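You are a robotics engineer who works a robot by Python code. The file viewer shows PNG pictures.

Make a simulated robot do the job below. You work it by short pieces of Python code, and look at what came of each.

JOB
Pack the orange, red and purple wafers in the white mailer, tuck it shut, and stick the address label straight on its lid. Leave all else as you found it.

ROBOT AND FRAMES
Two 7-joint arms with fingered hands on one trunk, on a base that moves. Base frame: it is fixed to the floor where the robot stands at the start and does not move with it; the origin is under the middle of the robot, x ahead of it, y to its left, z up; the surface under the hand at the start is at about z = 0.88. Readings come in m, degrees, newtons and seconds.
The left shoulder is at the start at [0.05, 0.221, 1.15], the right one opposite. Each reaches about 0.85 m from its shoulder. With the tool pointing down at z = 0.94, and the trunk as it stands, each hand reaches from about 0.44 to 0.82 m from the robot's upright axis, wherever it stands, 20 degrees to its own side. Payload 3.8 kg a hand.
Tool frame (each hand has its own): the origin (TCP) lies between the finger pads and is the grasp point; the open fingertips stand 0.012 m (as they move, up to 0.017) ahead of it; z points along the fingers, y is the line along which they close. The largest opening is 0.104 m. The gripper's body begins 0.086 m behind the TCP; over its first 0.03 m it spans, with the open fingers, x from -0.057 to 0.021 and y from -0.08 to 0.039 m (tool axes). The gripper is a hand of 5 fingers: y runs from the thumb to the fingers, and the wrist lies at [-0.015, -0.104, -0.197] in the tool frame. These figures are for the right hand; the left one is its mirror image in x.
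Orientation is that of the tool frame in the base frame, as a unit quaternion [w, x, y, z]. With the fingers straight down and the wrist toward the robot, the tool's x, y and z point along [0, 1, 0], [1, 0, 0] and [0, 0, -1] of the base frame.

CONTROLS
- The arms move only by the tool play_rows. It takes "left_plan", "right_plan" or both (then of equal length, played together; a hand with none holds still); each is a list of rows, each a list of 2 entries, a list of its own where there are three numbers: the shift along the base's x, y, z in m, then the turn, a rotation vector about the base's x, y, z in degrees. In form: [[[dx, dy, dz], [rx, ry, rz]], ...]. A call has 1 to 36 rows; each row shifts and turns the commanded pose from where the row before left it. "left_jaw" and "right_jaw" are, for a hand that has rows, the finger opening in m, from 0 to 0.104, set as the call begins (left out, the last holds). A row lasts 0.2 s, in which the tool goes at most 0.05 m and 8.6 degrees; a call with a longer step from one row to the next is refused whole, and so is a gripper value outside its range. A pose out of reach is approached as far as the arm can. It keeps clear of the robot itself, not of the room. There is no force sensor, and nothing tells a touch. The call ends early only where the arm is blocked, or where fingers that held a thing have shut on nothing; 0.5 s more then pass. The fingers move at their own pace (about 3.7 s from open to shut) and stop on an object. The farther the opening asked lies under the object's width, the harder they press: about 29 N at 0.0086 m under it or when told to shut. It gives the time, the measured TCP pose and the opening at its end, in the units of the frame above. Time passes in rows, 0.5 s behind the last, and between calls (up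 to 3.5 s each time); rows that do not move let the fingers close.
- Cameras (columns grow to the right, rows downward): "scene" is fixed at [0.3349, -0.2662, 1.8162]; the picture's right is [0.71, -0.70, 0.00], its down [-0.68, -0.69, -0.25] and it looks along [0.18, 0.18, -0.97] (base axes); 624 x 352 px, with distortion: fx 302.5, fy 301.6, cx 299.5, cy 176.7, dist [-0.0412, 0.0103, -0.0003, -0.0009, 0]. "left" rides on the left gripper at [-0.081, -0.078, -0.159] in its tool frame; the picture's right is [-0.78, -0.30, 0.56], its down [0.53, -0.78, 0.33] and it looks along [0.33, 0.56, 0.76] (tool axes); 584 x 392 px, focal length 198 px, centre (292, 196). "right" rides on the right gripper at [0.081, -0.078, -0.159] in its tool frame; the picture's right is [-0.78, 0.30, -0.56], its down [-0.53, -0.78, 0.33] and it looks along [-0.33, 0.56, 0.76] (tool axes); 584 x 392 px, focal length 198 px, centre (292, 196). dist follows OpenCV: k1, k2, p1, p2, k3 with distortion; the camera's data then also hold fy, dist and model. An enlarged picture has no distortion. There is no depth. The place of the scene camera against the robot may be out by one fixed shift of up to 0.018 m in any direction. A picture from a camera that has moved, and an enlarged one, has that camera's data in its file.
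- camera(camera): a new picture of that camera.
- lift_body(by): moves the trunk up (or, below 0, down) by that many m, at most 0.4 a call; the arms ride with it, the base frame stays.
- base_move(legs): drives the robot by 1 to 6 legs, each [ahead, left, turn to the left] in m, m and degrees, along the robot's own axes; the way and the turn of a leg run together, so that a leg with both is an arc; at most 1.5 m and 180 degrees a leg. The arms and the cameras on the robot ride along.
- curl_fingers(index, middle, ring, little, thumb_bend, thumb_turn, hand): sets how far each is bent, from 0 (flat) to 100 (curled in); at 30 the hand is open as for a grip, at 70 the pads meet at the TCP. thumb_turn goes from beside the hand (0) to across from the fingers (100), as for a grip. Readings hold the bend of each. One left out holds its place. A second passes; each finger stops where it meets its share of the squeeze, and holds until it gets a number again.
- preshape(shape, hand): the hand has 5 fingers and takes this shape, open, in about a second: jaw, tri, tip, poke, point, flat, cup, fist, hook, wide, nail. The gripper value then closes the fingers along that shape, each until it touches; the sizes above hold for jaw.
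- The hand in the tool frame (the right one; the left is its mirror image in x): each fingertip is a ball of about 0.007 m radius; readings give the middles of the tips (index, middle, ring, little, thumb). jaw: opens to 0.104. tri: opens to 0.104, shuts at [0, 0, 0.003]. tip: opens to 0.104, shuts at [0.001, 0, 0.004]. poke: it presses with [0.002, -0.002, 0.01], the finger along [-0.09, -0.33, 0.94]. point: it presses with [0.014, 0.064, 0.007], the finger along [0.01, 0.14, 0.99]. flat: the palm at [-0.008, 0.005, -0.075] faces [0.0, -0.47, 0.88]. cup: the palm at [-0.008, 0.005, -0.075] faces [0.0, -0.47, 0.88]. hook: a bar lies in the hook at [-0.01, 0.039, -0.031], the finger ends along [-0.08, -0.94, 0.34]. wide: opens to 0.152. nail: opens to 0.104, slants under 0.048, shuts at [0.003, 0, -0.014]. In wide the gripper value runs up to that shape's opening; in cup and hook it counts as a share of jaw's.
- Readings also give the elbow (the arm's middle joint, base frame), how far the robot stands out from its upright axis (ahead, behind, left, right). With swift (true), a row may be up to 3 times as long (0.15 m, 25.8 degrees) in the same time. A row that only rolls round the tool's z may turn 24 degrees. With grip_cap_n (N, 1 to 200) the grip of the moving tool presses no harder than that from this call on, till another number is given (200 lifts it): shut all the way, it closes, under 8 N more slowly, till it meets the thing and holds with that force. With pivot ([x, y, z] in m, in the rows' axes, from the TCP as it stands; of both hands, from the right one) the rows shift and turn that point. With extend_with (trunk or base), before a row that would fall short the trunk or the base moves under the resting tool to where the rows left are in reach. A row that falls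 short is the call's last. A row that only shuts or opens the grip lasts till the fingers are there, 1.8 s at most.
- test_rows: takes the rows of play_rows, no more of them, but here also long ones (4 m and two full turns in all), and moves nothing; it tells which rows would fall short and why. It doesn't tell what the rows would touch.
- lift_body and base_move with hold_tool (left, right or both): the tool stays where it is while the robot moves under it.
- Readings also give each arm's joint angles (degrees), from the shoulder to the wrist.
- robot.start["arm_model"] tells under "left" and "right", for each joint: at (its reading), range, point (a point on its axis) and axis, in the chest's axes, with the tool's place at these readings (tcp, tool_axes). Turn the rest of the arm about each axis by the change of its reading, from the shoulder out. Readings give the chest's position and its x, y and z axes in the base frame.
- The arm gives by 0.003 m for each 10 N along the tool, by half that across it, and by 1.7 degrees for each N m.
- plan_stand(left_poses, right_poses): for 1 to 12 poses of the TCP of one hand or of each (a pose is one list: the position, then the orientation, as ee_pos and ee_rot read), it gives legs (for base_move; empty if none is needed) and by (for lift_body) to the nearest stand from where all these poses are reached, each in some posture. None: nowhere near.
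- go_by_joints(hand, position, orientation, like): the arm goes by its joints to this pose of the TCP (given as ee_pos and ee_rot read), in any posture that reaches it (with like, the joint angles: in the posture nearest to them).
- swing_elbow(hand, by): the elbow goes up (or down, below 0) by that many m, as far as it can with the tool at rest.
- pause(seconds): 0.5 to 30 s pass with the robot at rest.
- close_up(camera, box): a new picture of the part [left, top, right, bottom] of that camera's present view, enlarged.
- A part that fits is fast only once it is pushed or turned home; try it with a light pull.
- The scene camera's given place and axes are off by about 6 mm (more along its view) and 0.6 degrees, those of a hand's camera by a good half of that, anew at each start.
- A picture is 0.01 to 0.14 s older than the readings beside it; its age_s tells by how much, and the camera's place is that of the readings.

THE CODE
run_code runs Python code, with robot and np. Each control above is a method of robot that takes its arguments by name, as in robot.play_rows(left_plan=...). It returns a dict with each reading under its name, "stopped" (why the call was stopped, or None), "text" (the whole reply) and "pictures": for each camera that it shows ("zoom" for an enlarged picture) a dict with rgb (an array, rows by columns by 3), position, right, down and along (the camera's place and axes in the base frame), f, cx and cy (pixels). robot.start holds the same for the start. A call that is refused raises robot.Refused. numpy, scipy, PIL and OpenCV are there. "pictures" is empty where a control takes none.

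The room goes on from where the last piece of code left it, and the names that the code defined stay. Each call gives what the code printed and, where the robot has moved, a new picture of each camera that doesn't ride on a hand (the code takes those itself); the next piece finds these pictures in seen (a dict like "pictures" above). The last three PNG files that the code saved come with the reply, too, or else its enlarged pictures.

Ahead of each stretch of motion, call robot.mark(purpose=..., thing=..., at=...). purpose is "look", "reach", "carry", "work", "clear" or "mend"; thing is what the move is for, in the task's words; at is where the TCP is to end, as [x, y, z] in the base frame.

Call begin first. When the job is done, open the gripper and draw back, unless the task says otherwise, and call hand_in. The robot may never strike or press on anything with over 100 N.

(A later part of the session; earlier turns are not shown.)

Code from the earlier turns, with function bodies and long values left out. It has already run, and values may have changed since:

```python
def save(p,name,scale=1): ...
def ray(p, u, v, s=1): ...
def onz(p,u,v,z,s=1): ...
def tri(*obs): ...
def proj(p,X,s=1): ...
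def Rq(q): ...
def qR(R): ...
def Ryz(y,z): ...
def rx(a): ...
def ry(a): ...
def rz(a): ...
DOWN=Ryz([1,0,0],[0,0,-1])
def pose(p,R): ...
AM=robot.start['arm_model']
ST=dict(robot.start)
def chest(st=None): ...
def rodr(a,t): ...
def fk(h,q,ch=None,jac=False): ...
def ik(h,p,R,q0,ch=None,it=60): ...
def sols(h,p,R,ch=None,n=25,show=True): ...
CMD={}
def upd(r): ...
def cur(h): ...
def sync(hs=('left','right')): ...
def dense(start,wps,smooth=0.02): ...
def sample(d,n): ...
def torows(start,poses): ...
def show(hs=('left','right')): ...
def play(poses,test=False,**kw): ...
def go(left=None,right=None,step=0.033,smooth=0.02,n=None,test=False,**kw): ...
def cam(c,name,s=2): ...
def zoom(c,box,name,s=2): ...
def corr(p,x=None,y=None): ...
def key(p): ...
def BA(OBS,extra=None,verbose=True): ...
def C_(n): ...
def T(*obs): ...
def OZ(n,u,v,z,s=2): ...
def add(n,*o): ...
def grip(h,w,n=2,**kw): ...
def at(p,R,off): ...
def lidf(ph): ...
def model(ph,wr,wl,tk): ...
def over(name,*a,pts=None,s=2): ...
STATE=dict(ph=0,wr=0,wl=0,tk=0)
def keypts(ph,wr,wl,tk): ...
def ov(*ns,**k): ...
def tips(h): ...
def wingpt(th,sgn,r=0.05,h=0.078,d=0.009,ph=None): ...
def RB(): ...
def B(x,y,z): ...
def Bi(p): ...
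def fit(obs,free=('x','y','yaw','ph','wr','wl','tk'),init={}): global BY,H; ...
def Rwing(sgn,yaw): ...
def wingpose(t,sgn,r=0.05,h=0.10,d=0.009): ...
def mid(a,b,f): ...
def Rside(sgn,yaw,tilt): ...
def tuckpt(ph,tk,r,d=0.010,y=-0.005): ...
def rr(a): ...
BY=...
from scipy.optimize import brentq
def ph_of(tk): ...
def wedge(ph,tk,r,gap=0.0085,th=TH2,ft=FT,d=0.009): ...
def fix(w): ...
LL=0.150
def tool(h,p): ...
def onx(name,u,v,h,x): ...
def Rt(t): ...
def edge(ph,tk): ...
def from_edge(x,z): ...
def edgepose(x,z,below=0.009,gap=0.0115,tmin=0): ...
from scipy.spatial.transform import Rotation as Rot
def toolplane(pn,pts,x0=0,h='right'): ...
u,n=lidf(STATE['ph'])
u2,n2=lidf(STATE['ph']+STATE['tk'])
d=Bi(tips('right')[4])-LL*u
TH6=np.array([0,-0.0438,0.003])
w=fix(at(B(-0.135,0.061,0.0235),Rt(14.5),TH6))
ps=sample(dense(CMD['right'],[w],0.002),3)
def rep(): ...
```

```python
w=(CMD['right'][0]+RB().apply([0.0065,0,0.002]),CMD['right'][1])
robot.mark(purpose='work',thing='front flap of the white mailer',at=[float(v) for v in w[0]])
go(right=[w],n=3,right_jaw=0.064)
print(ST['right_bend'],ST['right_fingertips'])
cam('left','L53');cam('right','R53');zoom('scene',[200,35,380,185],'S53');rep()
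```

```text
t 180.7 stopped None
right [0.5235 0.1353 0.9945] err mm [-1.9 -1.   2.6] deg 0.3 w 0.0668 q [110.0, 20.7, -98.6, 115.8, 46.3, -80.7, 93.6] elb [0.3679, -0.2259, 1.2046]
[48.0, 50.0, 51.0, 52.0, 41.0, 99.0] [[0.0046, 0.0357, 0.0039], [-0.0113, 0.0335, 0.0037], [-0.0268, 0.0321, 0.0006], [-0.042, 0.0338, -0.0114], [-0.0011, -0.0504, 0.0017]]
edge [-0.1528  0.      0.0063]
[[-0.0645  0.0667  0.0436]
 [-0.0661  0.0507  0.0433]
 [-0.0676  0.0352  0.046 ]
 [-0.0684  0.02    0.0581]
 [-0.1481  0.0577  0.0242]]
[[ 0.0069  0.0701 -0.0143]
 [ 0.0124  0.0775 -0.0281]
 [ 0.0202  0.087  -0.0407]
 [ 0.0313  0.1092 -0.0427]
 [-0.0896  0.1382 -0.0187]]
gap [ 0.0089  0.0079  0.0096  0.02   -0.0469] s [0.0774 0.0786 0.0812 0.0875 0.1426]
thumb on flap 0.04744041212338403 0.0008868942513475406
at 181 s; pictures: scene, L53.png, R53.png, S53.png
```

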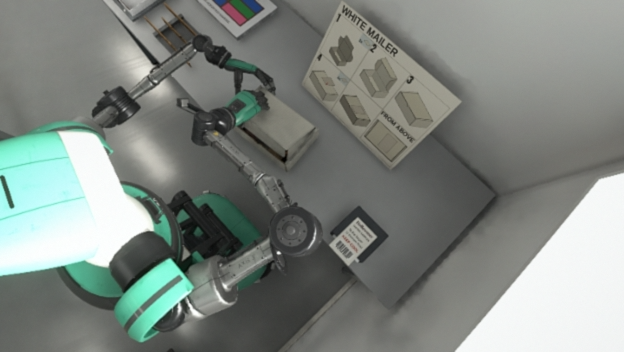

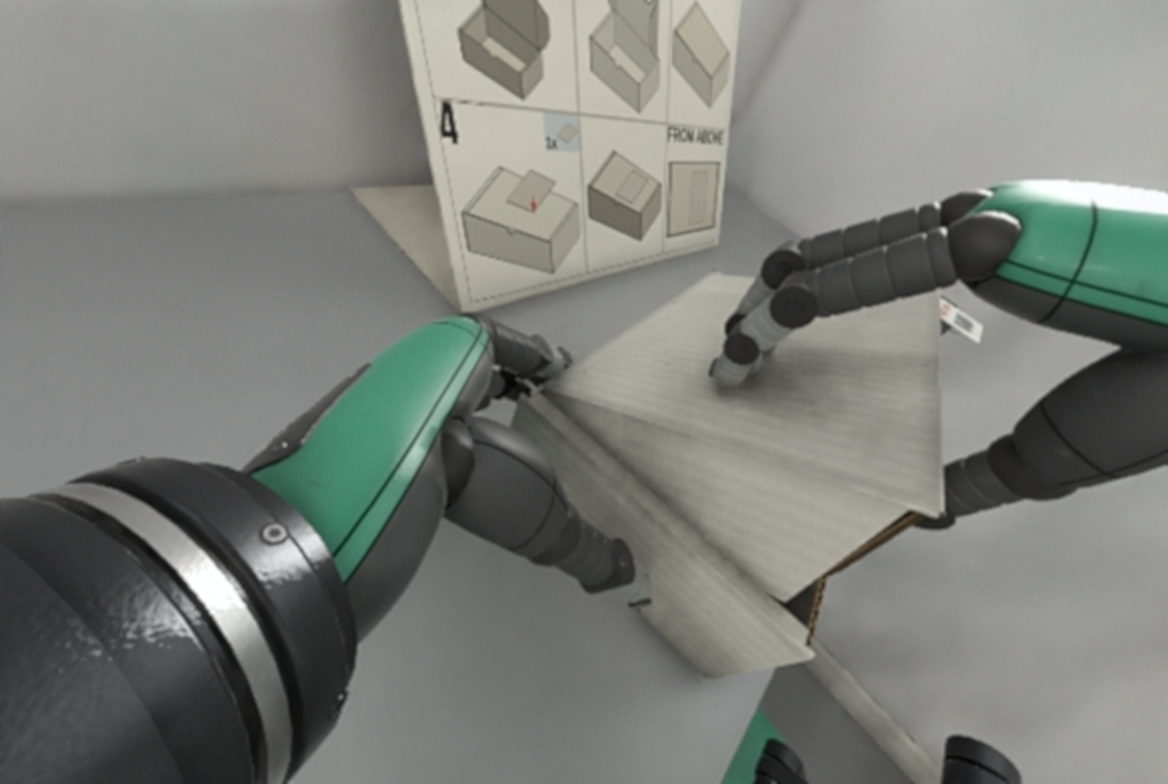

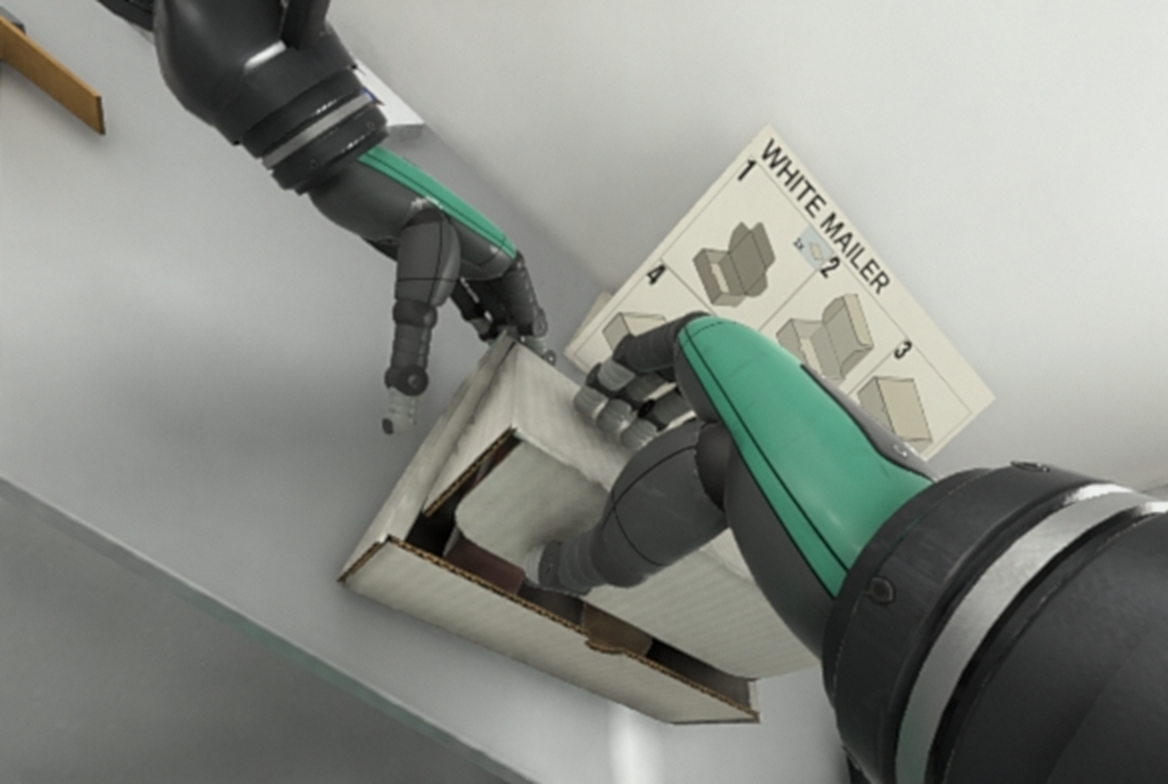

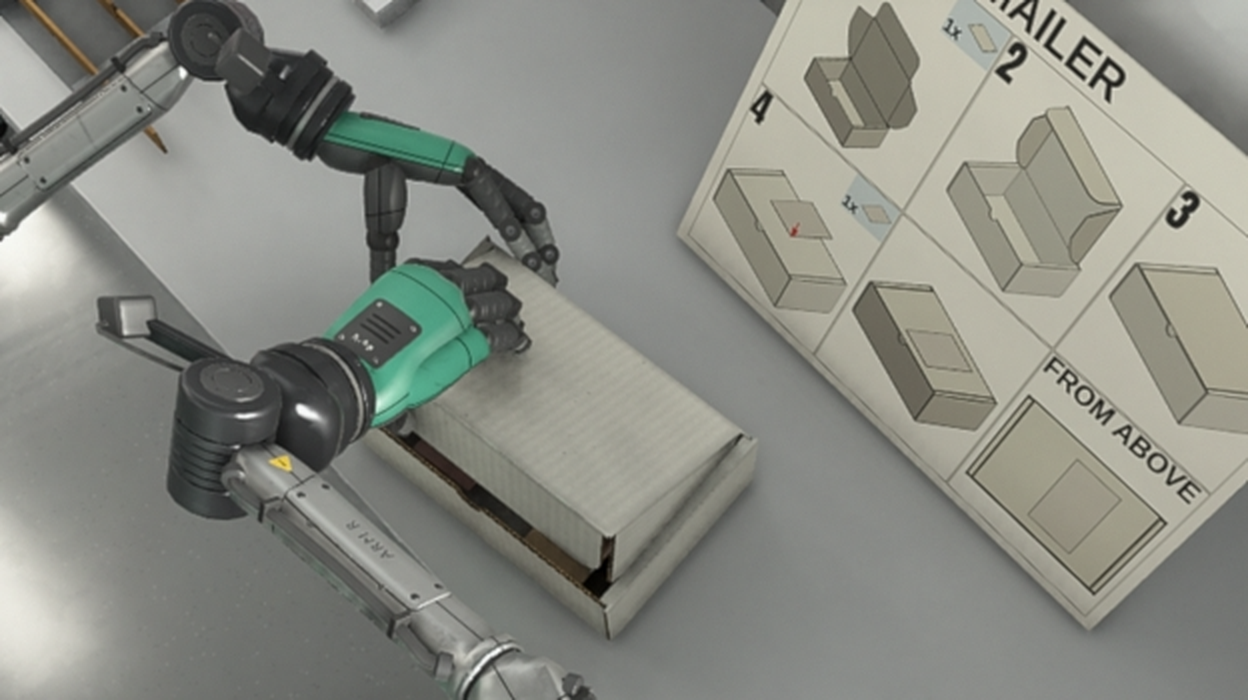

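```python
r=robot.camera(camera='right');print([k for k in r.keys()])
if 'right_ee_pos' in r: upd(r);show();print(ST['right_fingertips'])
fit([('lidL','L53',939,516),('lidL','R53',513,427),('lidR','S53',610,535),
 ('tL-tR','R53',490,553),('tL-tR','R53',735,676),('tL-tR','R53',620,618),('tL-tR','S53',582,566),('tL-tR','S53',425,445)],free=('ph','tk'),init=dict(ph=61,tk=110));rep()
```

```text
['stopped', 'text', 'taken', 'pictures']
{'x': 629.6, 'y': 86.3, 'z': 956.0, 'roll': 0.0, 'pitch': 0.0, 'yaw': 6.5, 'ph': 61.2, 'wr': 88.0, 'wl': 88.0, 'tk': 109.0} [2.7 2.1 1.5 0.1 1.6 0.9 0.8 2.7]
edge [-0.1427  0.      0.0072]
[[-0.0645  0.0667  0.0436]
 [-0.0661  0.0507  0.0433]
 [-0.0676  0.0352  0.046 ]
 [-0.0684  0.02    0.0581]
 [-0.1481  0.0577  0.0242]]
[[ 0.0069  0.0701 -0.0143]
 [ 0.0124  0.0775 -0.0281]
 [ 0.0202  0.087  -0.0407]
 [ 0.0313  0.1092 -0.0427]
 [-0.0896  0.1382 -0.0187]]
gap [ 0.0072  0.0062  0.0078  0.018  -0.0501] s [0.0775 0.0788 0.0814 0.0879 0.1415]
thumb on flap 0.05013789560178163 0.008246182554345203
at 181 s; pictures: none, as the robot has not moved
```

```python
FT7=np.array(ST['right_fingertips'][1]);TH7=np.array(ST['right_fingertips'][4])
RY0=CMD['right'][1]*(ry(-14.5)*DOWN).inv()
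def lidpose(ph,zt,s=0.078,gap=0.0065):
    u,n=lidf(ph);q=s*u+gap*n;p=B(q[0],0.0515,q[2]);R_=lambda t:RY0*ry(-t)*DOWN
    t=brentq(lambda t:Bi(p+R_(t).apply(TH7-FT7))[2]-zt,-20,40);print(ph,'tilt',round(t,1),'thumb',Bi(p+R_(t).apply(TH7-FT7)))
    return fix(at(p,R_(t),FT7))
ws=[lidpose(65,0.016),lidpose(69,0.0115),lidpose(73,0.0105),lidpose(77,0.0105)]
robot.mark(purpose='work',thing='lid of the white mailer',at=[float(v) for v in ws[-1][0]])
go(right=ws,n=8,smooth=0.004)
print(ST['right_bend'],ST['right_fingertips'])
cam('left','L54');cam('right','R54');zoom('scene',[200,35,380,185],'S54');rep()
```

```text
65 tilt 17.2 thumb [-0.149  0.059  0.016]
69 tilt 16.9 thumb [-0.1516  0.059   0.0115]
73 tilt 14.1 thumb [-0.1548  0.059   0.0105]
77 tilt 10.5 thumb [-0.1577  0.0589  0.0105]
t 183.1 stopped None
right [0.5147 0.134  0.9801] err mm [-0.1 -1.3  6.2] deg 0.9 w 0.0643 q [108.4, 20.5, -98.5, 115.7, 47.8, -81.2, 93.2] elb [0.3697, -0.2244, 1.1993]
[50.0, 49.0, 54.0, 54.0, 43.0, 99.0] [[0.0055, 0.0332, 0.0035], [-0.0109, 0.0353, 0.0035], [-0.0275, 0.0293, 0.0014], [-0.0416, 0.0296, -0.0116], [0.0003, -0.0464, 0.0031]]
edge [-0.1427  0.      0.0072]
[[-0.0757  0.067   0.0273]
 [-0.0731  0.0507  0.0277]
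 [-0.0789  0.0339  0.0286]
 [-0.0807  0.0198  0.0414]
 [-0.1536  0.0593  0.0118]]
[[ 0.009   0.0706 -0.014 ]
 [ 0.0107  0.0787 -0.0281]
 [ 0.0185  0.0881 -0.0407]
 [ 0.0296  0.1103 -0.0428]
 [-0.0908  0.1391 -0.0181]]
gap [-0.0126 -0.0109 -0.0129 -0.0025 -0.0636] s [0.0795 0.0774 0.0829 0.0907 0.1403]
thumb on flap 0.06329322396722672 0.011493300502884348
at 183 s; pictures: scene, L54.png, R54.png, S54.png
```

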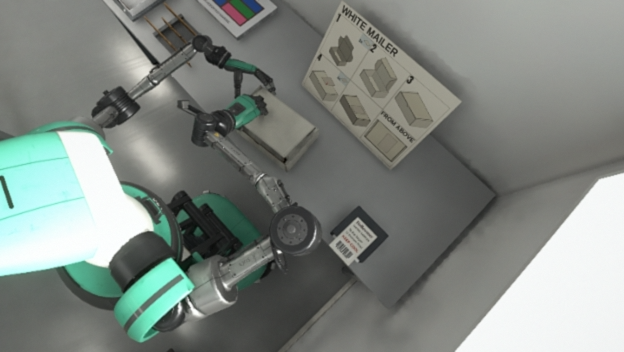

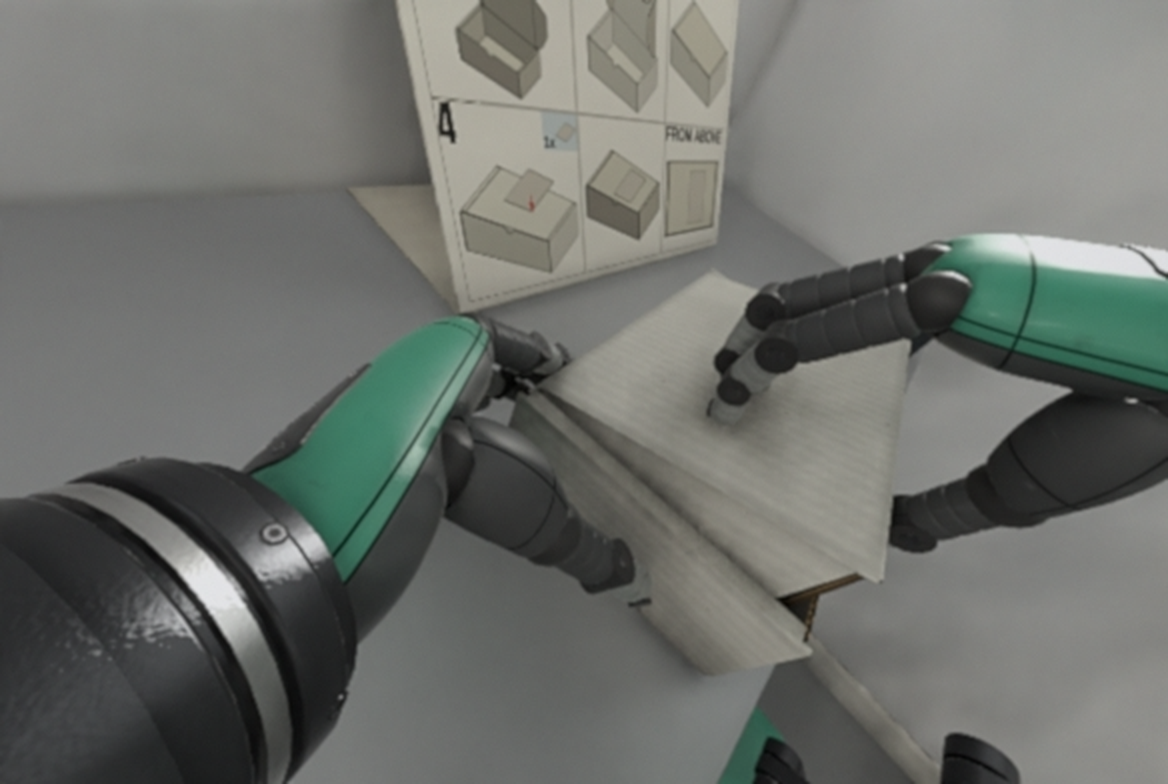

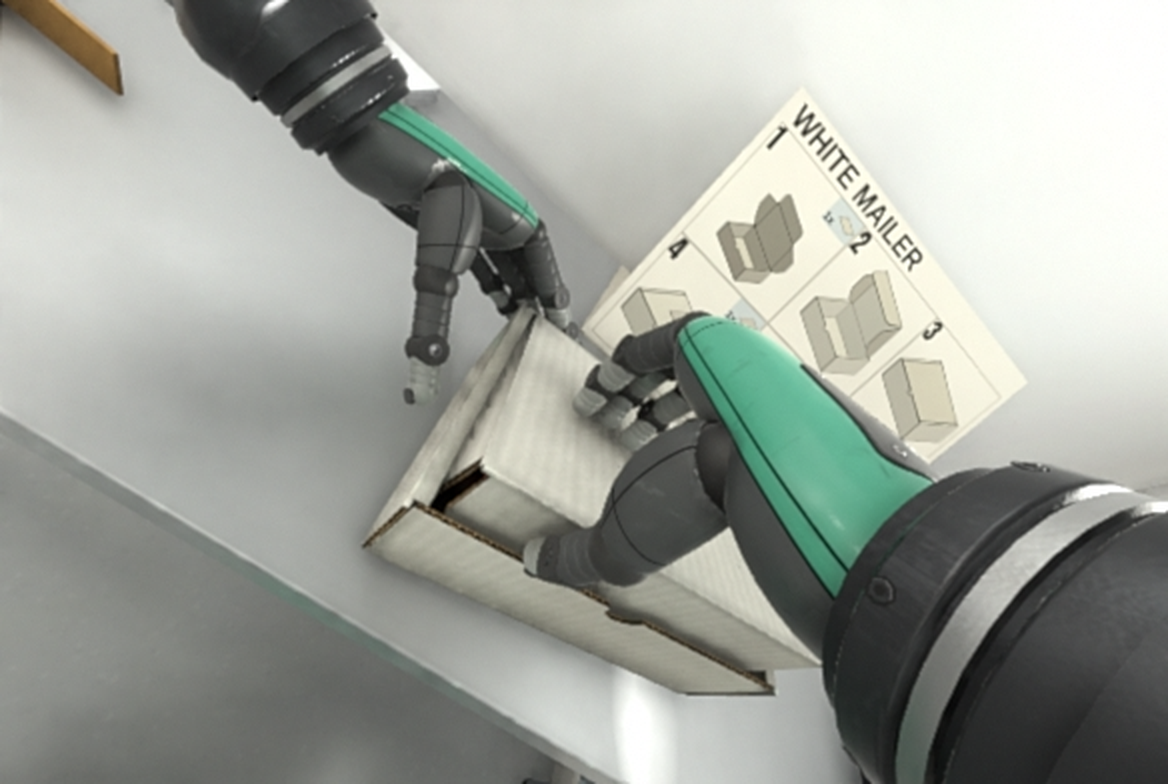

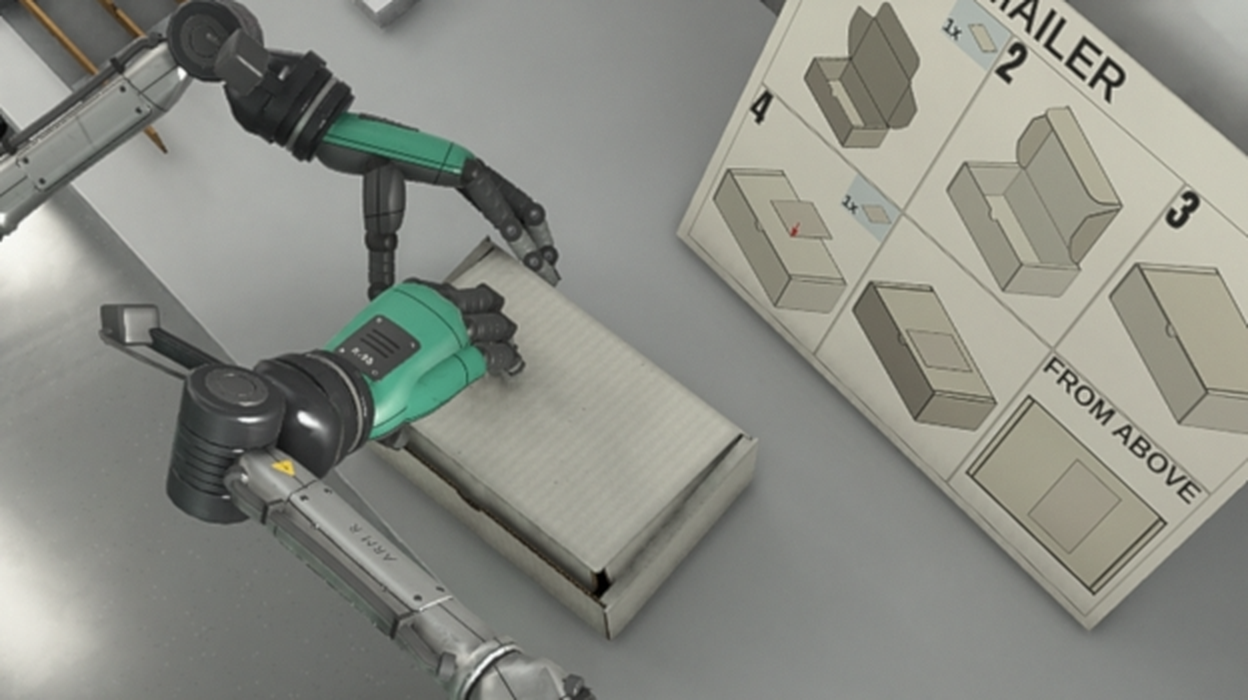

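```python
FT7=np.array([-0.011,0.046,0.004]);TH7=np.array([0,-0.055,0.002])
ws=[lidpose(77,0.011),lidpose(83,0.011),lidpose(91.5,0.010)]
robot.mark(purpose='work',thing='lid of the white mailer',at=[float(v) for v in ws[-1][0]])
a=sample(dense(CMD['right'],ws,0.003),10)
play({'right':a},right_jaw=0.086)
print(ST['right_bend'],ST['right_fingertips'])
cam('left','L55');cam('right','R55');zoom('scene',[200,35,380,185],'S55');STATE['ph']=90;STATE['tk']=90;rep()
```

```text
77 tilt 8.5 thumb [-0.175   0.0592  0.011 ]
83 tilt 3.9 thumb [-0.1778  0.0591  0.011 ]
91.5 tilt -2.0 thumb [-0.1793  0.0591  0.01  ]
t 185.4 stopped None
right [0.4987 0.1325 0.9668] err mm [-0.5 -0.3  4.2] deg 0.5 w 0.0866 q [107.6, 20.1, -95.4, 110.6, 62.1, -80.8, 85.8] elb [0.3717, -0.2256, 1.1934]
[37.0, 37.0, 37.0, 39.0, 36.0, 98.0] [[0.0063, 0.0505, 0.0041], [-0.0112, 0.0497, 0.0046], [-0.027, 0.0504, -0.0002], [-0.0416, 0.0483, -0.015], [0.0001, -0.0509, 0.0034]]
edge [-0.15   0.    -0.066]
[[-0.0747  0.0687  0.0053]
 [-0.0749  0.0512  0.0049]
 [-0.0735  0.0355  0.0097]
 [-0.0747  0.0208  0.0246]
 [-0.1757  0.0592  0.0088]]
[[ 0.0042  0.0725 -0.0141]
 [ 0.0093  0.0788 -0.0288]
 [ 0.0171  0.0882 -0.0414]
 [ 0.0282  0.1105 -0.0435]
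 [-0.0922  0.1393 -0.0186]]
gap [0.0053 0.0049 0.0097 0.0246 0.0088] s [0.0747 0.0749 0.0735 0.0747 0.1757]
thumb on flap -0.008781017423220116 0.02574100735440704
at 185 s; pictures: scene, L55.png, R55.png, S55.png
```

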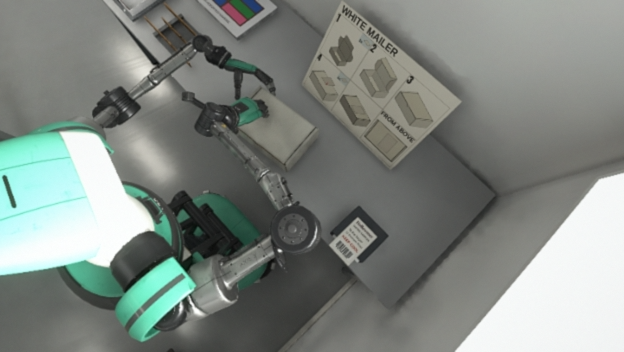

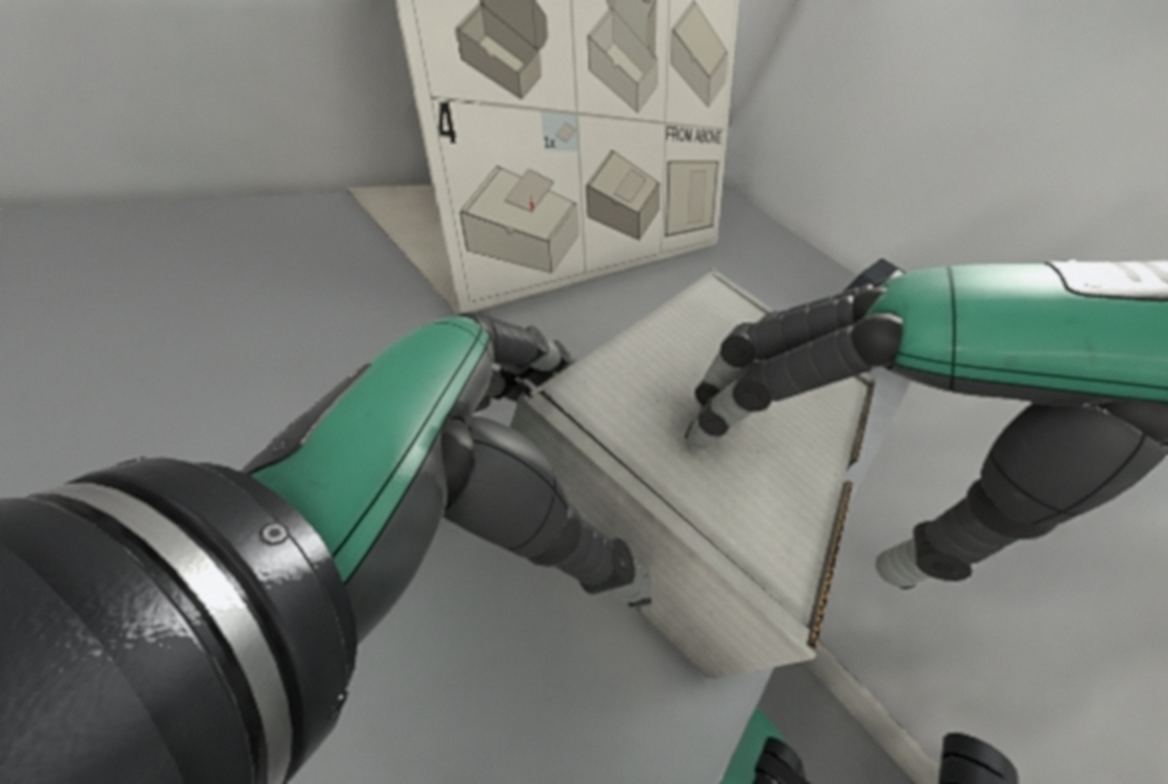

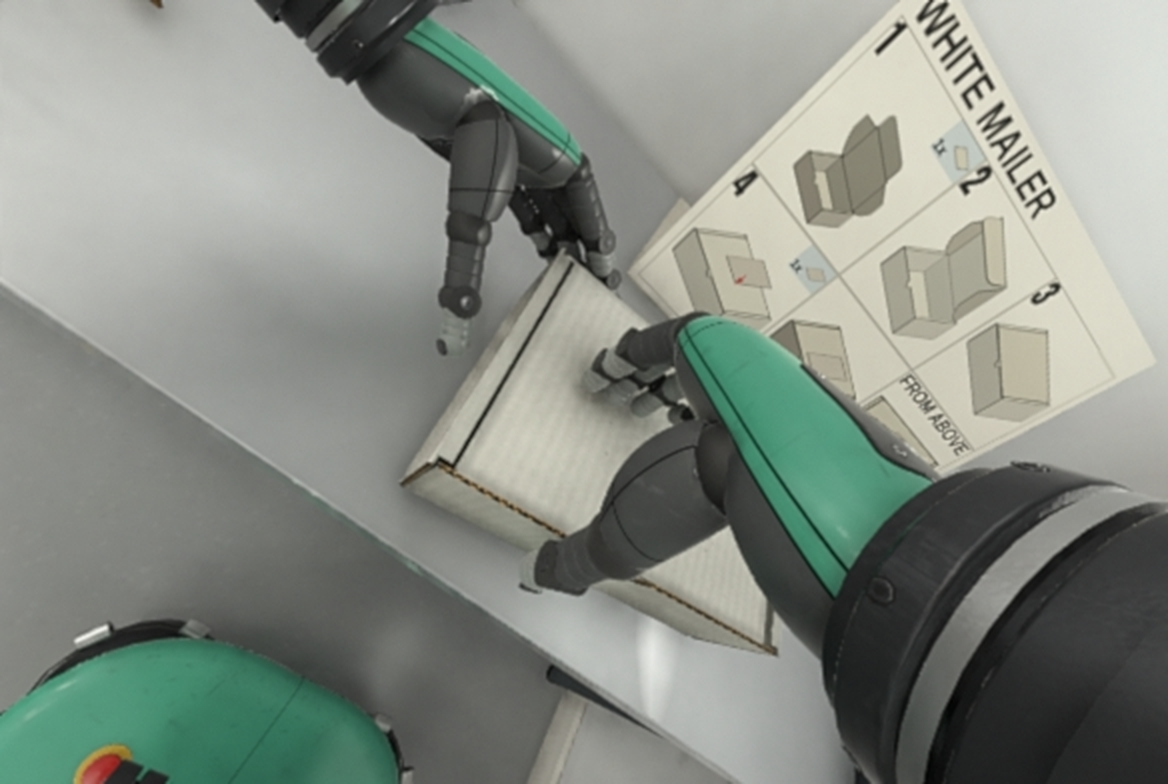

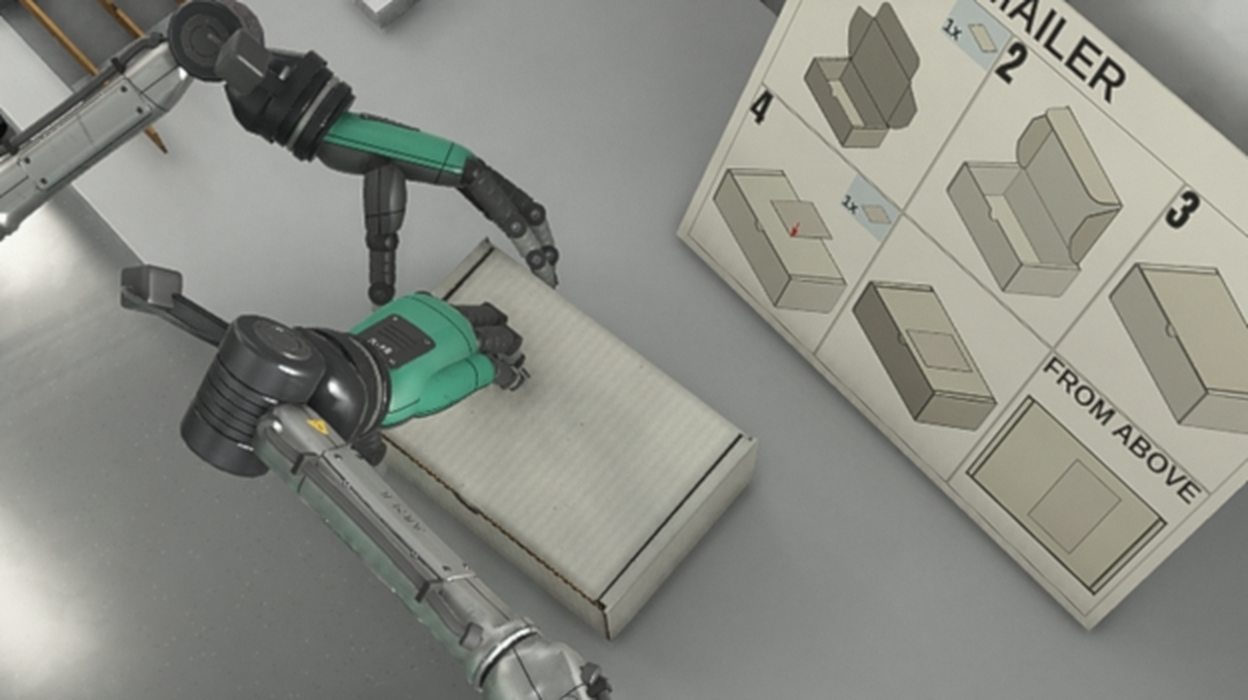

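```python
zoom('left',[340,250,460,340],'Lz55');zoom('right',[195,200,295,280],'Rz55');zoom('scene',[320,200,400,270],'Sz55')
```

```text
at 185 s; pictures: Lz55.png, Rz55.png, Sz55.png
```

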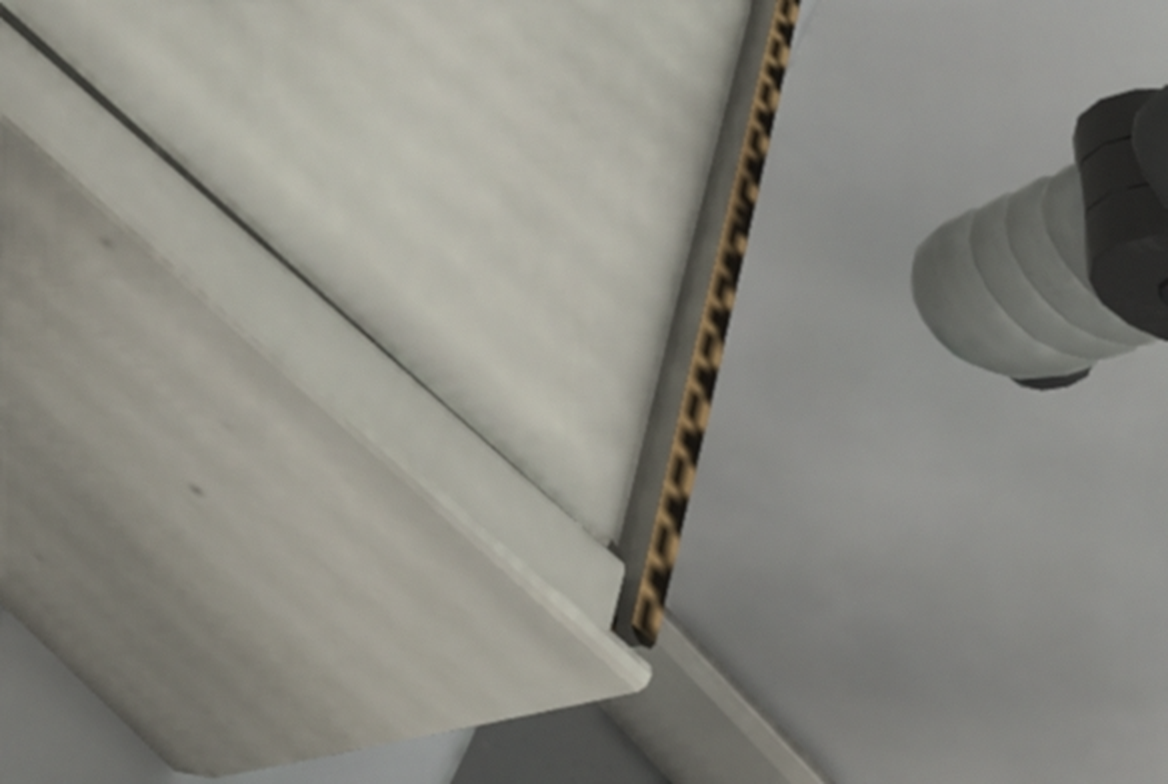

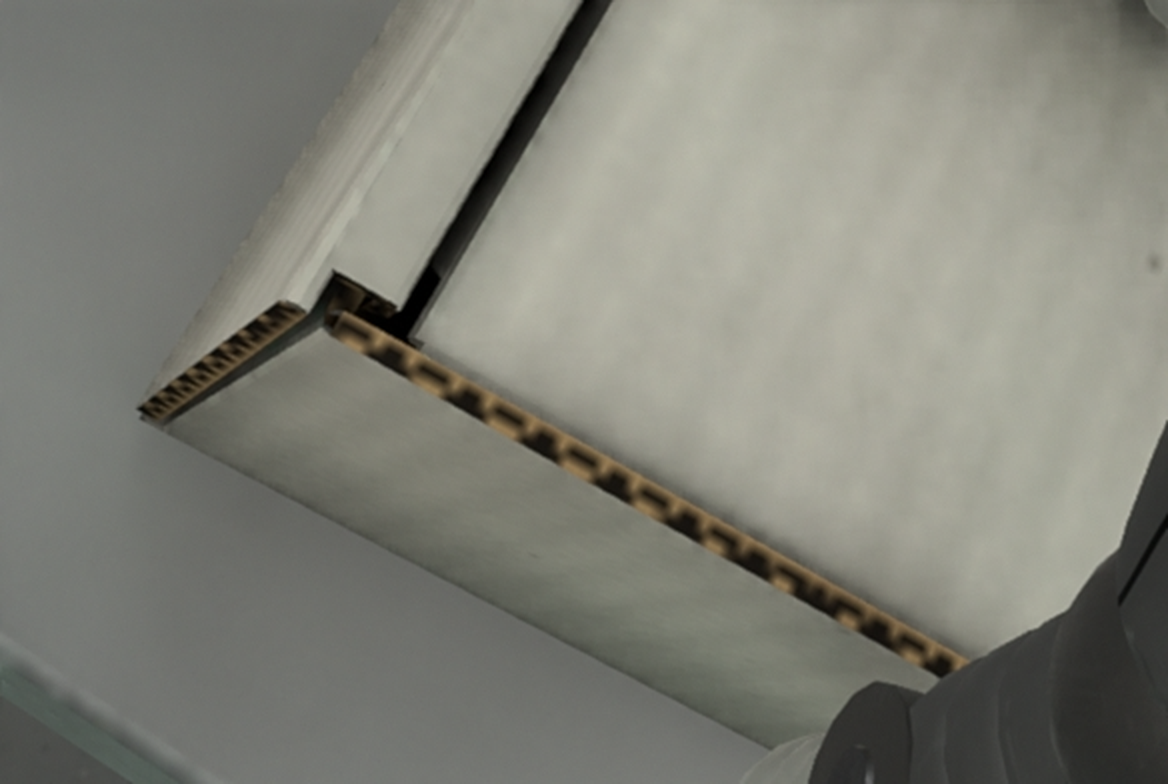

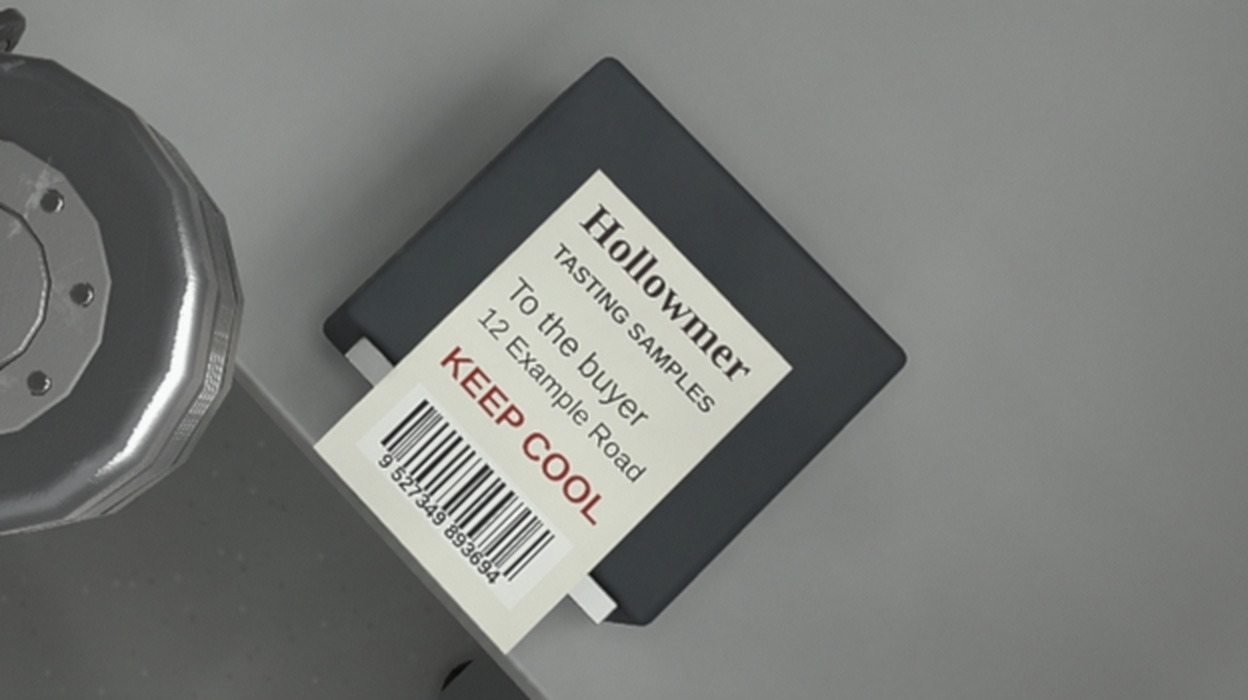

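```python
am=robot.start['arm_model']['right'];print(am)
print(ST['chest position'],ST['chest axes'],ST['robot x, y, heading'],ST['stands out'],ST['trunk travel left (down, up)'])
def Ra(yaw,a,roll=0): return rz(yaw)*ry(-(90-a))*DOWN*rz(roll)
print(Ra(0,0).as_matrix())
for a in (0,10,20):
    pk=(np.array([0.43,-0.33,0.956]),Ra(-1,a));pre=(np.array([0.39,-0.33,0.965]),Ra(-1,a))
    pl=(B(-0.122,0,0.022),Ra(BY,35));pl2=(B(-0.16,0,0.03),Ra(BY,35))
    print(a,robot.plan_stand(right_poses=[pose(*q) for q in (pre,pk,pl,pl2)])['text'])
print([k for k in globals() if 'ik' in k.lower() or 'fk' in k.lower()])
```

```text
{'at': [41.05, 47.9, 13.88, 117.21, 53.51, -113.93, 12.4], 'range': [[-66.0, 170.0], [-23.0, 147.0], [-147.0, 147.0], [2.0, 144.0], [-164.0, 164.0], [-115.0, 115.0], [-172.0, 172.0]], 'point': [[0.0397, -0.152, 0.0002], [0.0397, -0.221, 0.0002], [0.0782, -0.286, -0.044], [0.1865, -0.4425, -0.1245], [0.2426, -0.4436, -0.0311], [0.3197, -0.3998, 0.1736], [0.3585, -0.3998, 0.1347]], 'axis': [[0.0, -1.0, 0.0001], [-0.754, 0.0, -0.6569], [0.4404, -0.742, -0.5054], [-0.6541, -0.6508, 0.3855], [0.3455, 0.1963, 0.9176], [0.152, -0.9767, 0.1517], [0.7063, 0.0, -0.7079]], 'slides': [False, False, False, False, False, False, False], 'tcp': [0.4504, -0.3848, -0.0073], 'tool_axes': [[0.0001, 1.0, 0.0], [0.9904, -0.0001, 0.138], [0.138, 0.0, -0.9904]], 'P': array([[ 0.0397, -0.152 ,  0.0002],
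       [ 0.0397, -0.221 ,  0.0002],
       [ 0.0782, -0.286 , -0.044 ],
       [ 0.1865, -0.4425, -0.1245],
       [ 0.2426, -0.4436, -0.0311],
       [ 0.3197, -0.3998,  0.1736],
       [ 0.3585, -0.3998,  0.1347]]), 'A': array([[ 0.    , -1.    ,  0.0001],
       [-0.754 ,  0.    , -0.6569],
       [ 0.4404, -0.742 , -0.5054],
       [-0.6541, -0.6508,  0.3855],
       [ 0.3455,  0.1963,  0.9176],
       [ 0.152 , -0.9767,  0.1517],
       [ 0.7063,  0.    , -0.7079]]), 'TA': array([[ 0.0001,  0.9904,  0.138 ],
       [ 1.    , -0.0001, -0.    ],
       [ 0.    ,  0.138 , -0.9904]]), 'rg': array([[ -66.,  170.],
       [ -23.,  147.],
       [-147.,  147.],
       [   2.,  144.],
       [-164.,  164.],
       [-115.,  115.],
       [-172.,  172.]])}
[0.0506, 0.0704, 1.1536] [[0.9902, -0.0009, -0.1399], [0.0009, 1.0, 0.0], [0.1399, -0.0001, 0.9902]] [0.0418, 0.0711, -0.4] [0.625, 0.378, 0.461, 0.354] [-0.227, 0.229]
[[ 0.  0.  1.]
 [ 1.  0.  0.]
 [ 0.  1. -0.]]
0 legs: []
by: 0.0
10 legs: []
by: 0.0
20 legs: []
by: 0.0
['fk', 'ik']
at 185 s; pictures: scene
```

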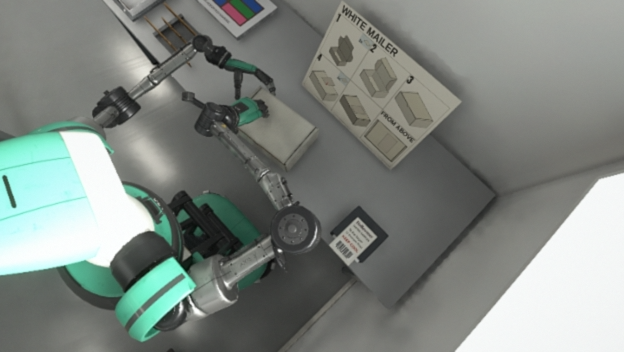

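```python
rng=np.random.default_rng(0)
def postures(h,w,ch=None,N=60):
    out=[]
    for i in range(N):
        q,e,pts=ik(h,w[0],w[1],rng.uniform(AM[h]['rg'][:,0],AM[h]['rg'][:,1]),ch)
        if e<5e-4: out.append(np.r_[q,pts[3]])
    out.sort(key=lambda a:(a[5]>0,a[2]))
    last=None
    for a in out:
        if last is None or np.abs(a[:7]-last[:7]).max()>20: print(a[:7].round(0),a[7:].round(2));last=a
pk=(np.array([0.43,-0.33,0.956]),Ra(-1,10));pre=(np.array([0.39,-0.33,0.965]),Ra(-1,10))
pl=(B(-0.122,0,0.022),Ra(BY,35));pl2=(B(-0.16,0,0.03),Ra(BY,35))
for nme,w in (('pre',pre),('pl',pl),('pl2',pl2)):
    print(nme);postures('right',w)
up=(CMD['right'][0]+[0,0,0.05],CMD['right'][1])
via=(np.array([0.44,-0.15,1.04]),Ra(0,55))
for seq in ([up,via,pre,pk],[up,via,pre,pk,(np.array([0.42,-0.33,1.02]),Ra(-1,10)),(B(-0.122,0,0.08),Ra(BY,30)),pl,pl2]):
    print(robot.test_rows(right_plan=torows(CMD['right'],seq))['text'])
```

```text
pre
[ 102.  125. -147.  128. -113.  -67.  164.] [-0.06 -0.4   1.11]
[  61.  108. -119.  128.  -98.  -89.  158.] [ 0.03 -0.44  1.18]
[ 33. 105. -95. 128. -93. -96. 157.] [ 0.07 -0.44  1.19]
[ -65.   40.   30.  128. -126.  -54.  172.] [-0.11 -0.35  1.06]
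[ -54.   24.   31.  128. -149.  -43. -171.] [-0.13 -0.28  1.  ]
[ -36.   -1.   39.  128.  161.  -39. -129.] [-0.1  -0.16  0.92]
[ -15.  -21.   54.  128.  125.  -55. -100.] [-0.01 -0.07  0.88]
[ 170.   72.  122.  128.  -86. -108.  157.] [ 0.13 -0.44  1.21]
[ 102.  126. -147.  128.   67.   67.  -16.] [-0.06 -0.4   1.11]
[  70.  109. -126.  128.   81.   86.  -22.] [ 0.02 -0.43  1.17]
[  2. 106. -68. 128.  92. 104. -23.] [ 0.11 -0.44  1.2 ]
[-62.  36.  30. 128.  49.  51.  -5.] [-0.11 -0.34  1.05]
[-28. -10.  44. 128. -37.  44.  66.] [-0.07 -0.12  0.9 ]
[-13. -23.  56. 128. -57.  57.  81.] [ 0.01 -0.06  0.88]
[170.  72. 122. 128.  94. 107. -23.] [ 0.13 -0.44  1.21]
pl
[ 131.   -1. -142.  132.   15. -103.  151.] [ 0.35 -0.13  1.29]
[ 104.   24. -124.  132.  -14. -104.  116.] [ 0.37 -0.25  1.16]
[  81.   33. -106.  132.  -29.  -96.   98.] [ 0.34 -0.29  1.07]
[ 52.  35. -82. 132. -41. -84.  80.] [ 0.27 -0.29  0.97]
[ 26.  27. -60. 132. -50. -68.  65.] [ 0.19 -0.26  0.89]
[-20. -20. -33. 132. -41. -21.   7.] [-0.02 -0.03  0.9 ]
[ 134.   -5. -143.  132. -162.  102.  -25.] [ 0.34 -0.11  1.3 ]
[ 101.   26. -121.  132.  164.  103.  -66.] [ 0.36 -0.26  1.15]
[  30.   29.  -63.  132.  131.   71. -113.] [ 0.2  -0.27  0.91]
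[  -7.   -2.  -38.  132.  125.   36. -145.] [ 0.04 -0.12  0.86]
pl2
[ 131.   -0. -138.  139.   16. -110.  150.] [ 0.35 -0.13  1.29]
[ 106.   21. -126.  139.  -11. -111.  118.] [ 0.37 -0.24  1.17]
[  83.   32. -109.  139.  -29. -104.   97.] [ 0.34 -0.28  1.07]
[ 27.  30. -66. 139. -53. -75.  65.] [ 0.19 -0.27  0.9 ]
[-19.  -7. -40. 139. -58. -30.  28.] [-0.02 -0.1   0.88]
[-33. -23. -38. 139. -37. -16.  -5.] [-0.06 -0.02  0.93]
[ 132.   -2. -139.  139. -162.  110.  -28.] [ 0.34 -0.12  1.29]
[ 100.   25. -122.  139.  163.  110.  -68.] [ 0.36 -0.25  1.14]
[  77.   34. -105.  139.  147.  101.  -87.] [ 0.33 -0.29  1.05]
[  37.   33.  -73.  139.  131.   81. -110.] [ 0.22 -0.29  0.92]
[  14.   24.  -57.  139.  124.   65. -122.] [ 0.13 -0.25  0.87]
right hand would fall short: row 2, 3, 4 (row 2: joint 4 at its end (1 is at the shoulder); short by 0.139 m and 19.0 degrees; another posture of the arm reaches the last pose; with extend_with the robot looks for a place from which the rows are in reach)
right fingertips at the last pose, as now bent (base frame): [[0.442, -0.324, 1.008], [0.442, -0.341, 1.008], [0.438, -0.357, 1.01], [0.423, -0.372, 1.01], [0.424, -0.33, 0.909]]
right hand would fall short: row 2, 3, 4, 5, 6, 7 (row 2: joint 4 at its end (1 is at the shoulder); short by 0.139 m and 19.0 degrees; another posture of the arm reaches the last pose; with extend_with the robot looks for a place from which the rows are in reach)
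right fingertips at the last pose, as now bent (base frame): [[0.501, 0.078, 1.028], [0.503, 0.061, 1.028], [0.502, 0.045, 1.031], [0.491, 0.028, 1.038], [0.444, 0.065, 0.946]]
at 185 s; pictures: scene
```

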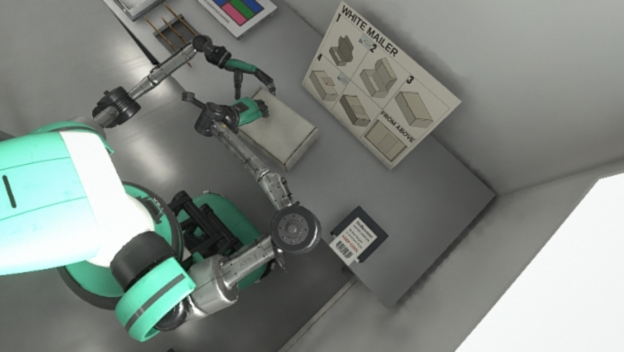

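```python
def trace(h,start,seq,q0,ch=None,every=100):
    u,X,Q=dense(start,seq,0.02);q=np.array(q0,float)
    for i in range(0,600,5):
        q,e,pts=ik(h,X[i],Rot.from_quat(Q[i]),q,ch)
        if i%every==0 or i==595: print(X[i].round(2),q.round(0),round(e,4),pts[3].round(2))
    return q
for dx in (0.14,0.2):
    d=np.array([dx,0,0]);print('dx',dx)
    sh=lambda w:(w[0]+d,w[1])
    via=(np.array([0.40,-0.12,1.02]),Ra(0,50))
    seq=[up]+[sh(w) for w in [via,pre,pk,(np.array([0.42,-0.33,1.02]),Ra(-1,10)),(B(-0.122,0,0.08),Ra(BY,25)),pl,pl2]]
    print(robot.test_rows(right_plan=torows(CMD['right'],seq))['text'])
    trace('right',CMD['right'],seq,ST['right_joint angles'],every=50)
    print('left', ik('left',CMD['left'][0]+d+[0,-0.06,0.05],CMD['left'][1],ST['left_joint angles'])[:2])
```

```text
dx 0.14
right hand would fall short: row 2, 3 (row 2: joint 4 at its end (1 is at the shoulder); short by 0.022 m and 4.0 degrees; another posture of the arm reaches the last pose; with extend_with the robot looks for a place from which the rows are in reach)
right fingertips at the last pose, as now bent (base frame): [[0.641, 0.078, 1.028], [0.643, 0.061, 1.028], [0.642, 0.045, 1.031], [0.631, 0.028, 1.038], [0.584, 0.065, 0.946]]
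[0.5  0.13 0.96] [107.  20. -96. 110.  62. -80.  86.] 0.0 [ 0.37 -0.22  1.19]
[0.51 0.09 1.01] [112.  29. -94. 119.  60. -83.  86.] 0.0 [ 0.35 -0.27  1.21]
[ 0.52 -0.01  1.02] [ 112.   49. -100.  135.   38.  -80.   90.] 0.0 [ 0.3  -0.35  1.2 ]
[ 0.54 -0.1   1.02] [ 109.   71. -108.  144.   10.  -71.   92.] 0.0002 [ 0.21 -0.42  1.16]
[ 0.54 -0.19  1.  ] [  85.   91. -104.  142.  -33.  -57.  110.] 0.0 [ 0.11 -0.44  1.14]
[ 0.53 -0.28  0.98] [  78.   94. -112.  126.  -74.  -65.  143.] 0.0 [ 0.09 -0.44  1.14]
[ 0.56 -0.33  0.97] [  77.   86. -114.  109.  -80.  -74.  156.] 0.0 [ 0.13 -0.44  1.12]
[ 0.57 -0.29  1.02] [  82.   91. -110.  120.  -75.  -65.  147.] 0.0002 [ 0.11 -0.44  1.13]
[ 0.59 -0.2   1.03] [  83.   80. -108.  125.  -63.  -67.  131.] 0.0002 [ 0.16 -0.43  1.12]
[ 0.61 -0.11  1.03] [  85.   65. -105.  125.  -50.  -71.  118.] 0.0002 [ 0.23 -0.4   1.11]
[ 0.63 -0.02  1.03] [  85.   48. -102.  120.  -39.  -75.  109.] 0.0001 [ 0.3  -0.35  1.1 ]
[0.65 0.07 1.03] [ 86.  33. -99. 111. -29. -76. 104.] 0.0001 [ 0.34 -0.28  1.09]
[0.62 0.07 0.98] [ 84.  34. -99. 115. -23. -78. 101.] 0.0001 [ 0.34 -0.29  1.08]
left (array([ 79.1872,  11.4074, -30.4764,  29.0601,  92.285 , -75.2257,  -7.9806]), np.float64(2.7382917438601813e-05))
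dx 0.2
every row is in reach
right fingertips at the last pose, as now bent (base frame): [[0.701, 0.078, 1.028], [0.703, 0.061, 1.028], [0.702, 0.045, 1.031], [0.691, 0.028, 1.038], [0.644, 0.065, 0.946]]
[0.5  0.13 0.96] [107.  20. -96. 110.  62. -80.  86.] 0.0 [ 0.37 -0.22  1.19]
[0.52 0.09 1.01] [112.  29. -94. 117.  60. -82.  84.] 0.0 [ 0.35 -0.26  1.21]
[0.55 0.   1.02] [ 112.   46. -100.  129.   40.  -76.   87.] 0.0 [ 0.31 -0.34  1.2 ]
[ 0.59 -0.09  1.02] [ 108.   63. -106.  133.   15.  -67.   91.] 0.0 [ 0.24 -0.4   1.17]
[ 0.6  -0.18  1.  ] [  99.   79. -111.  132.  -23.  -55.  108.] 0.0 [ 0.17 -0.43  1.14]
[ 0.59 -0.27  0.98] [  89.   85. -117.  118.  -65.  -61.  141.] 0.0 [ 0.14 -0.44  1.13]
[ 0.62 -0.33  0.96] [  85.   77. -119.   99.  -75.  -72.  158.] 0.0001 [ 0.18 -0.43  1.11]
[ 0.63 -0.3   1.02] [  91.   81. -116.  109.  -71.  -64.  150.] 0.0001 [ 0.16 -0.44  1.13]
[ 0.65 -0.21  1.02] [  92.   71. -114.  114.  -59.  -65.  135.] 0.0002 [ 0.21 -0.42  1.12]
[ 0.67 -0.11  1.03] [  92.   58. -111.  113.  -46.  -68.  124.] 0.0001 [ 0.27 -0.38  1.12]
[ 0.69 -0.02  1.03] [  93.   42. -107.  107.  -35.  -70.  116.] 0.0001 [ 0.32 -0.33  1.12]
[0.71 0.07 1.03] [  92.   28. -104.   98.  -26.  -70.  111.] 0.0001 [ 0.36 -0.26  1.11]
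[0.68 0.07 0.98] [  91.   29. -105.  103.  -18.  -71.  108.] 0.0001 [ 0.36 -0.27  1.11]
left (array([ 91.6185,   2.7942, -30.5309,   2.    ,  92.3268, -74.5176, -20.543 ]), np.float64(0.05222030418446506))
at 185 s; pictures: scene
```

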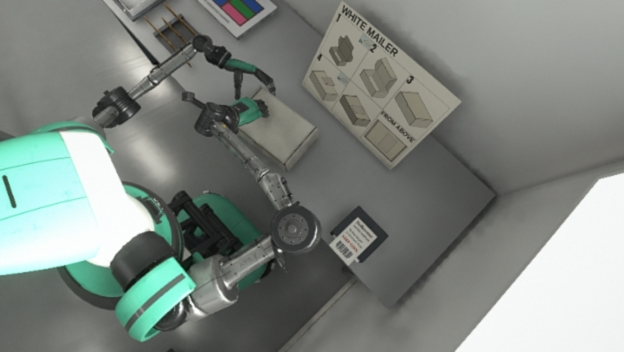

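```python
upR=(CMD['right'][0]+[0.025,-0.04,0.07],Ra(3,80))
upL0=(CMD['left'][0]+RB().apply([0.012,0.004,0.006]),CMD['left'][1]);upL=(CMD['left'][0]+RB().apply([0.022,0.02,0.095]),CMD['left'][1])
robot.mark(purpose='clear',thing='white mailer',at=[float(v) for v in upR[0]])
go(left=[upL0,upL],right=[(CMD['right'][0]+[0,0,0.025],CMD['right'][1]),upR],n=7,smooth=0.008,right_jaw=0.05)
cam('left','L56');cam('right','R56');zoom('scene',[230,80,335,180],'S56')
```

```text
t 187.2 stopped None
left [0.5985 0.2109 1.033 ] err mm [0.5 0.3 0.6] deg 0.2 w 0.1009 q [53.9, 37.2, -20.9, 83.1, 98.6, -79.3, 15.1] elb [0.2811, 0.4603, 1.0052]
right [0.5239 0.0924 1.0358] err mm [-0.3 -0.4  3.2] deg 0.2 w 0.0497 q [113.6, 27.0, -93.4, 117.1, 57.1, -85.1, 89.3] elb [0.3563, -0.2588, 1.2228]
at 187 s; pictures: scene, L56.png, R56.png, S56.png
```

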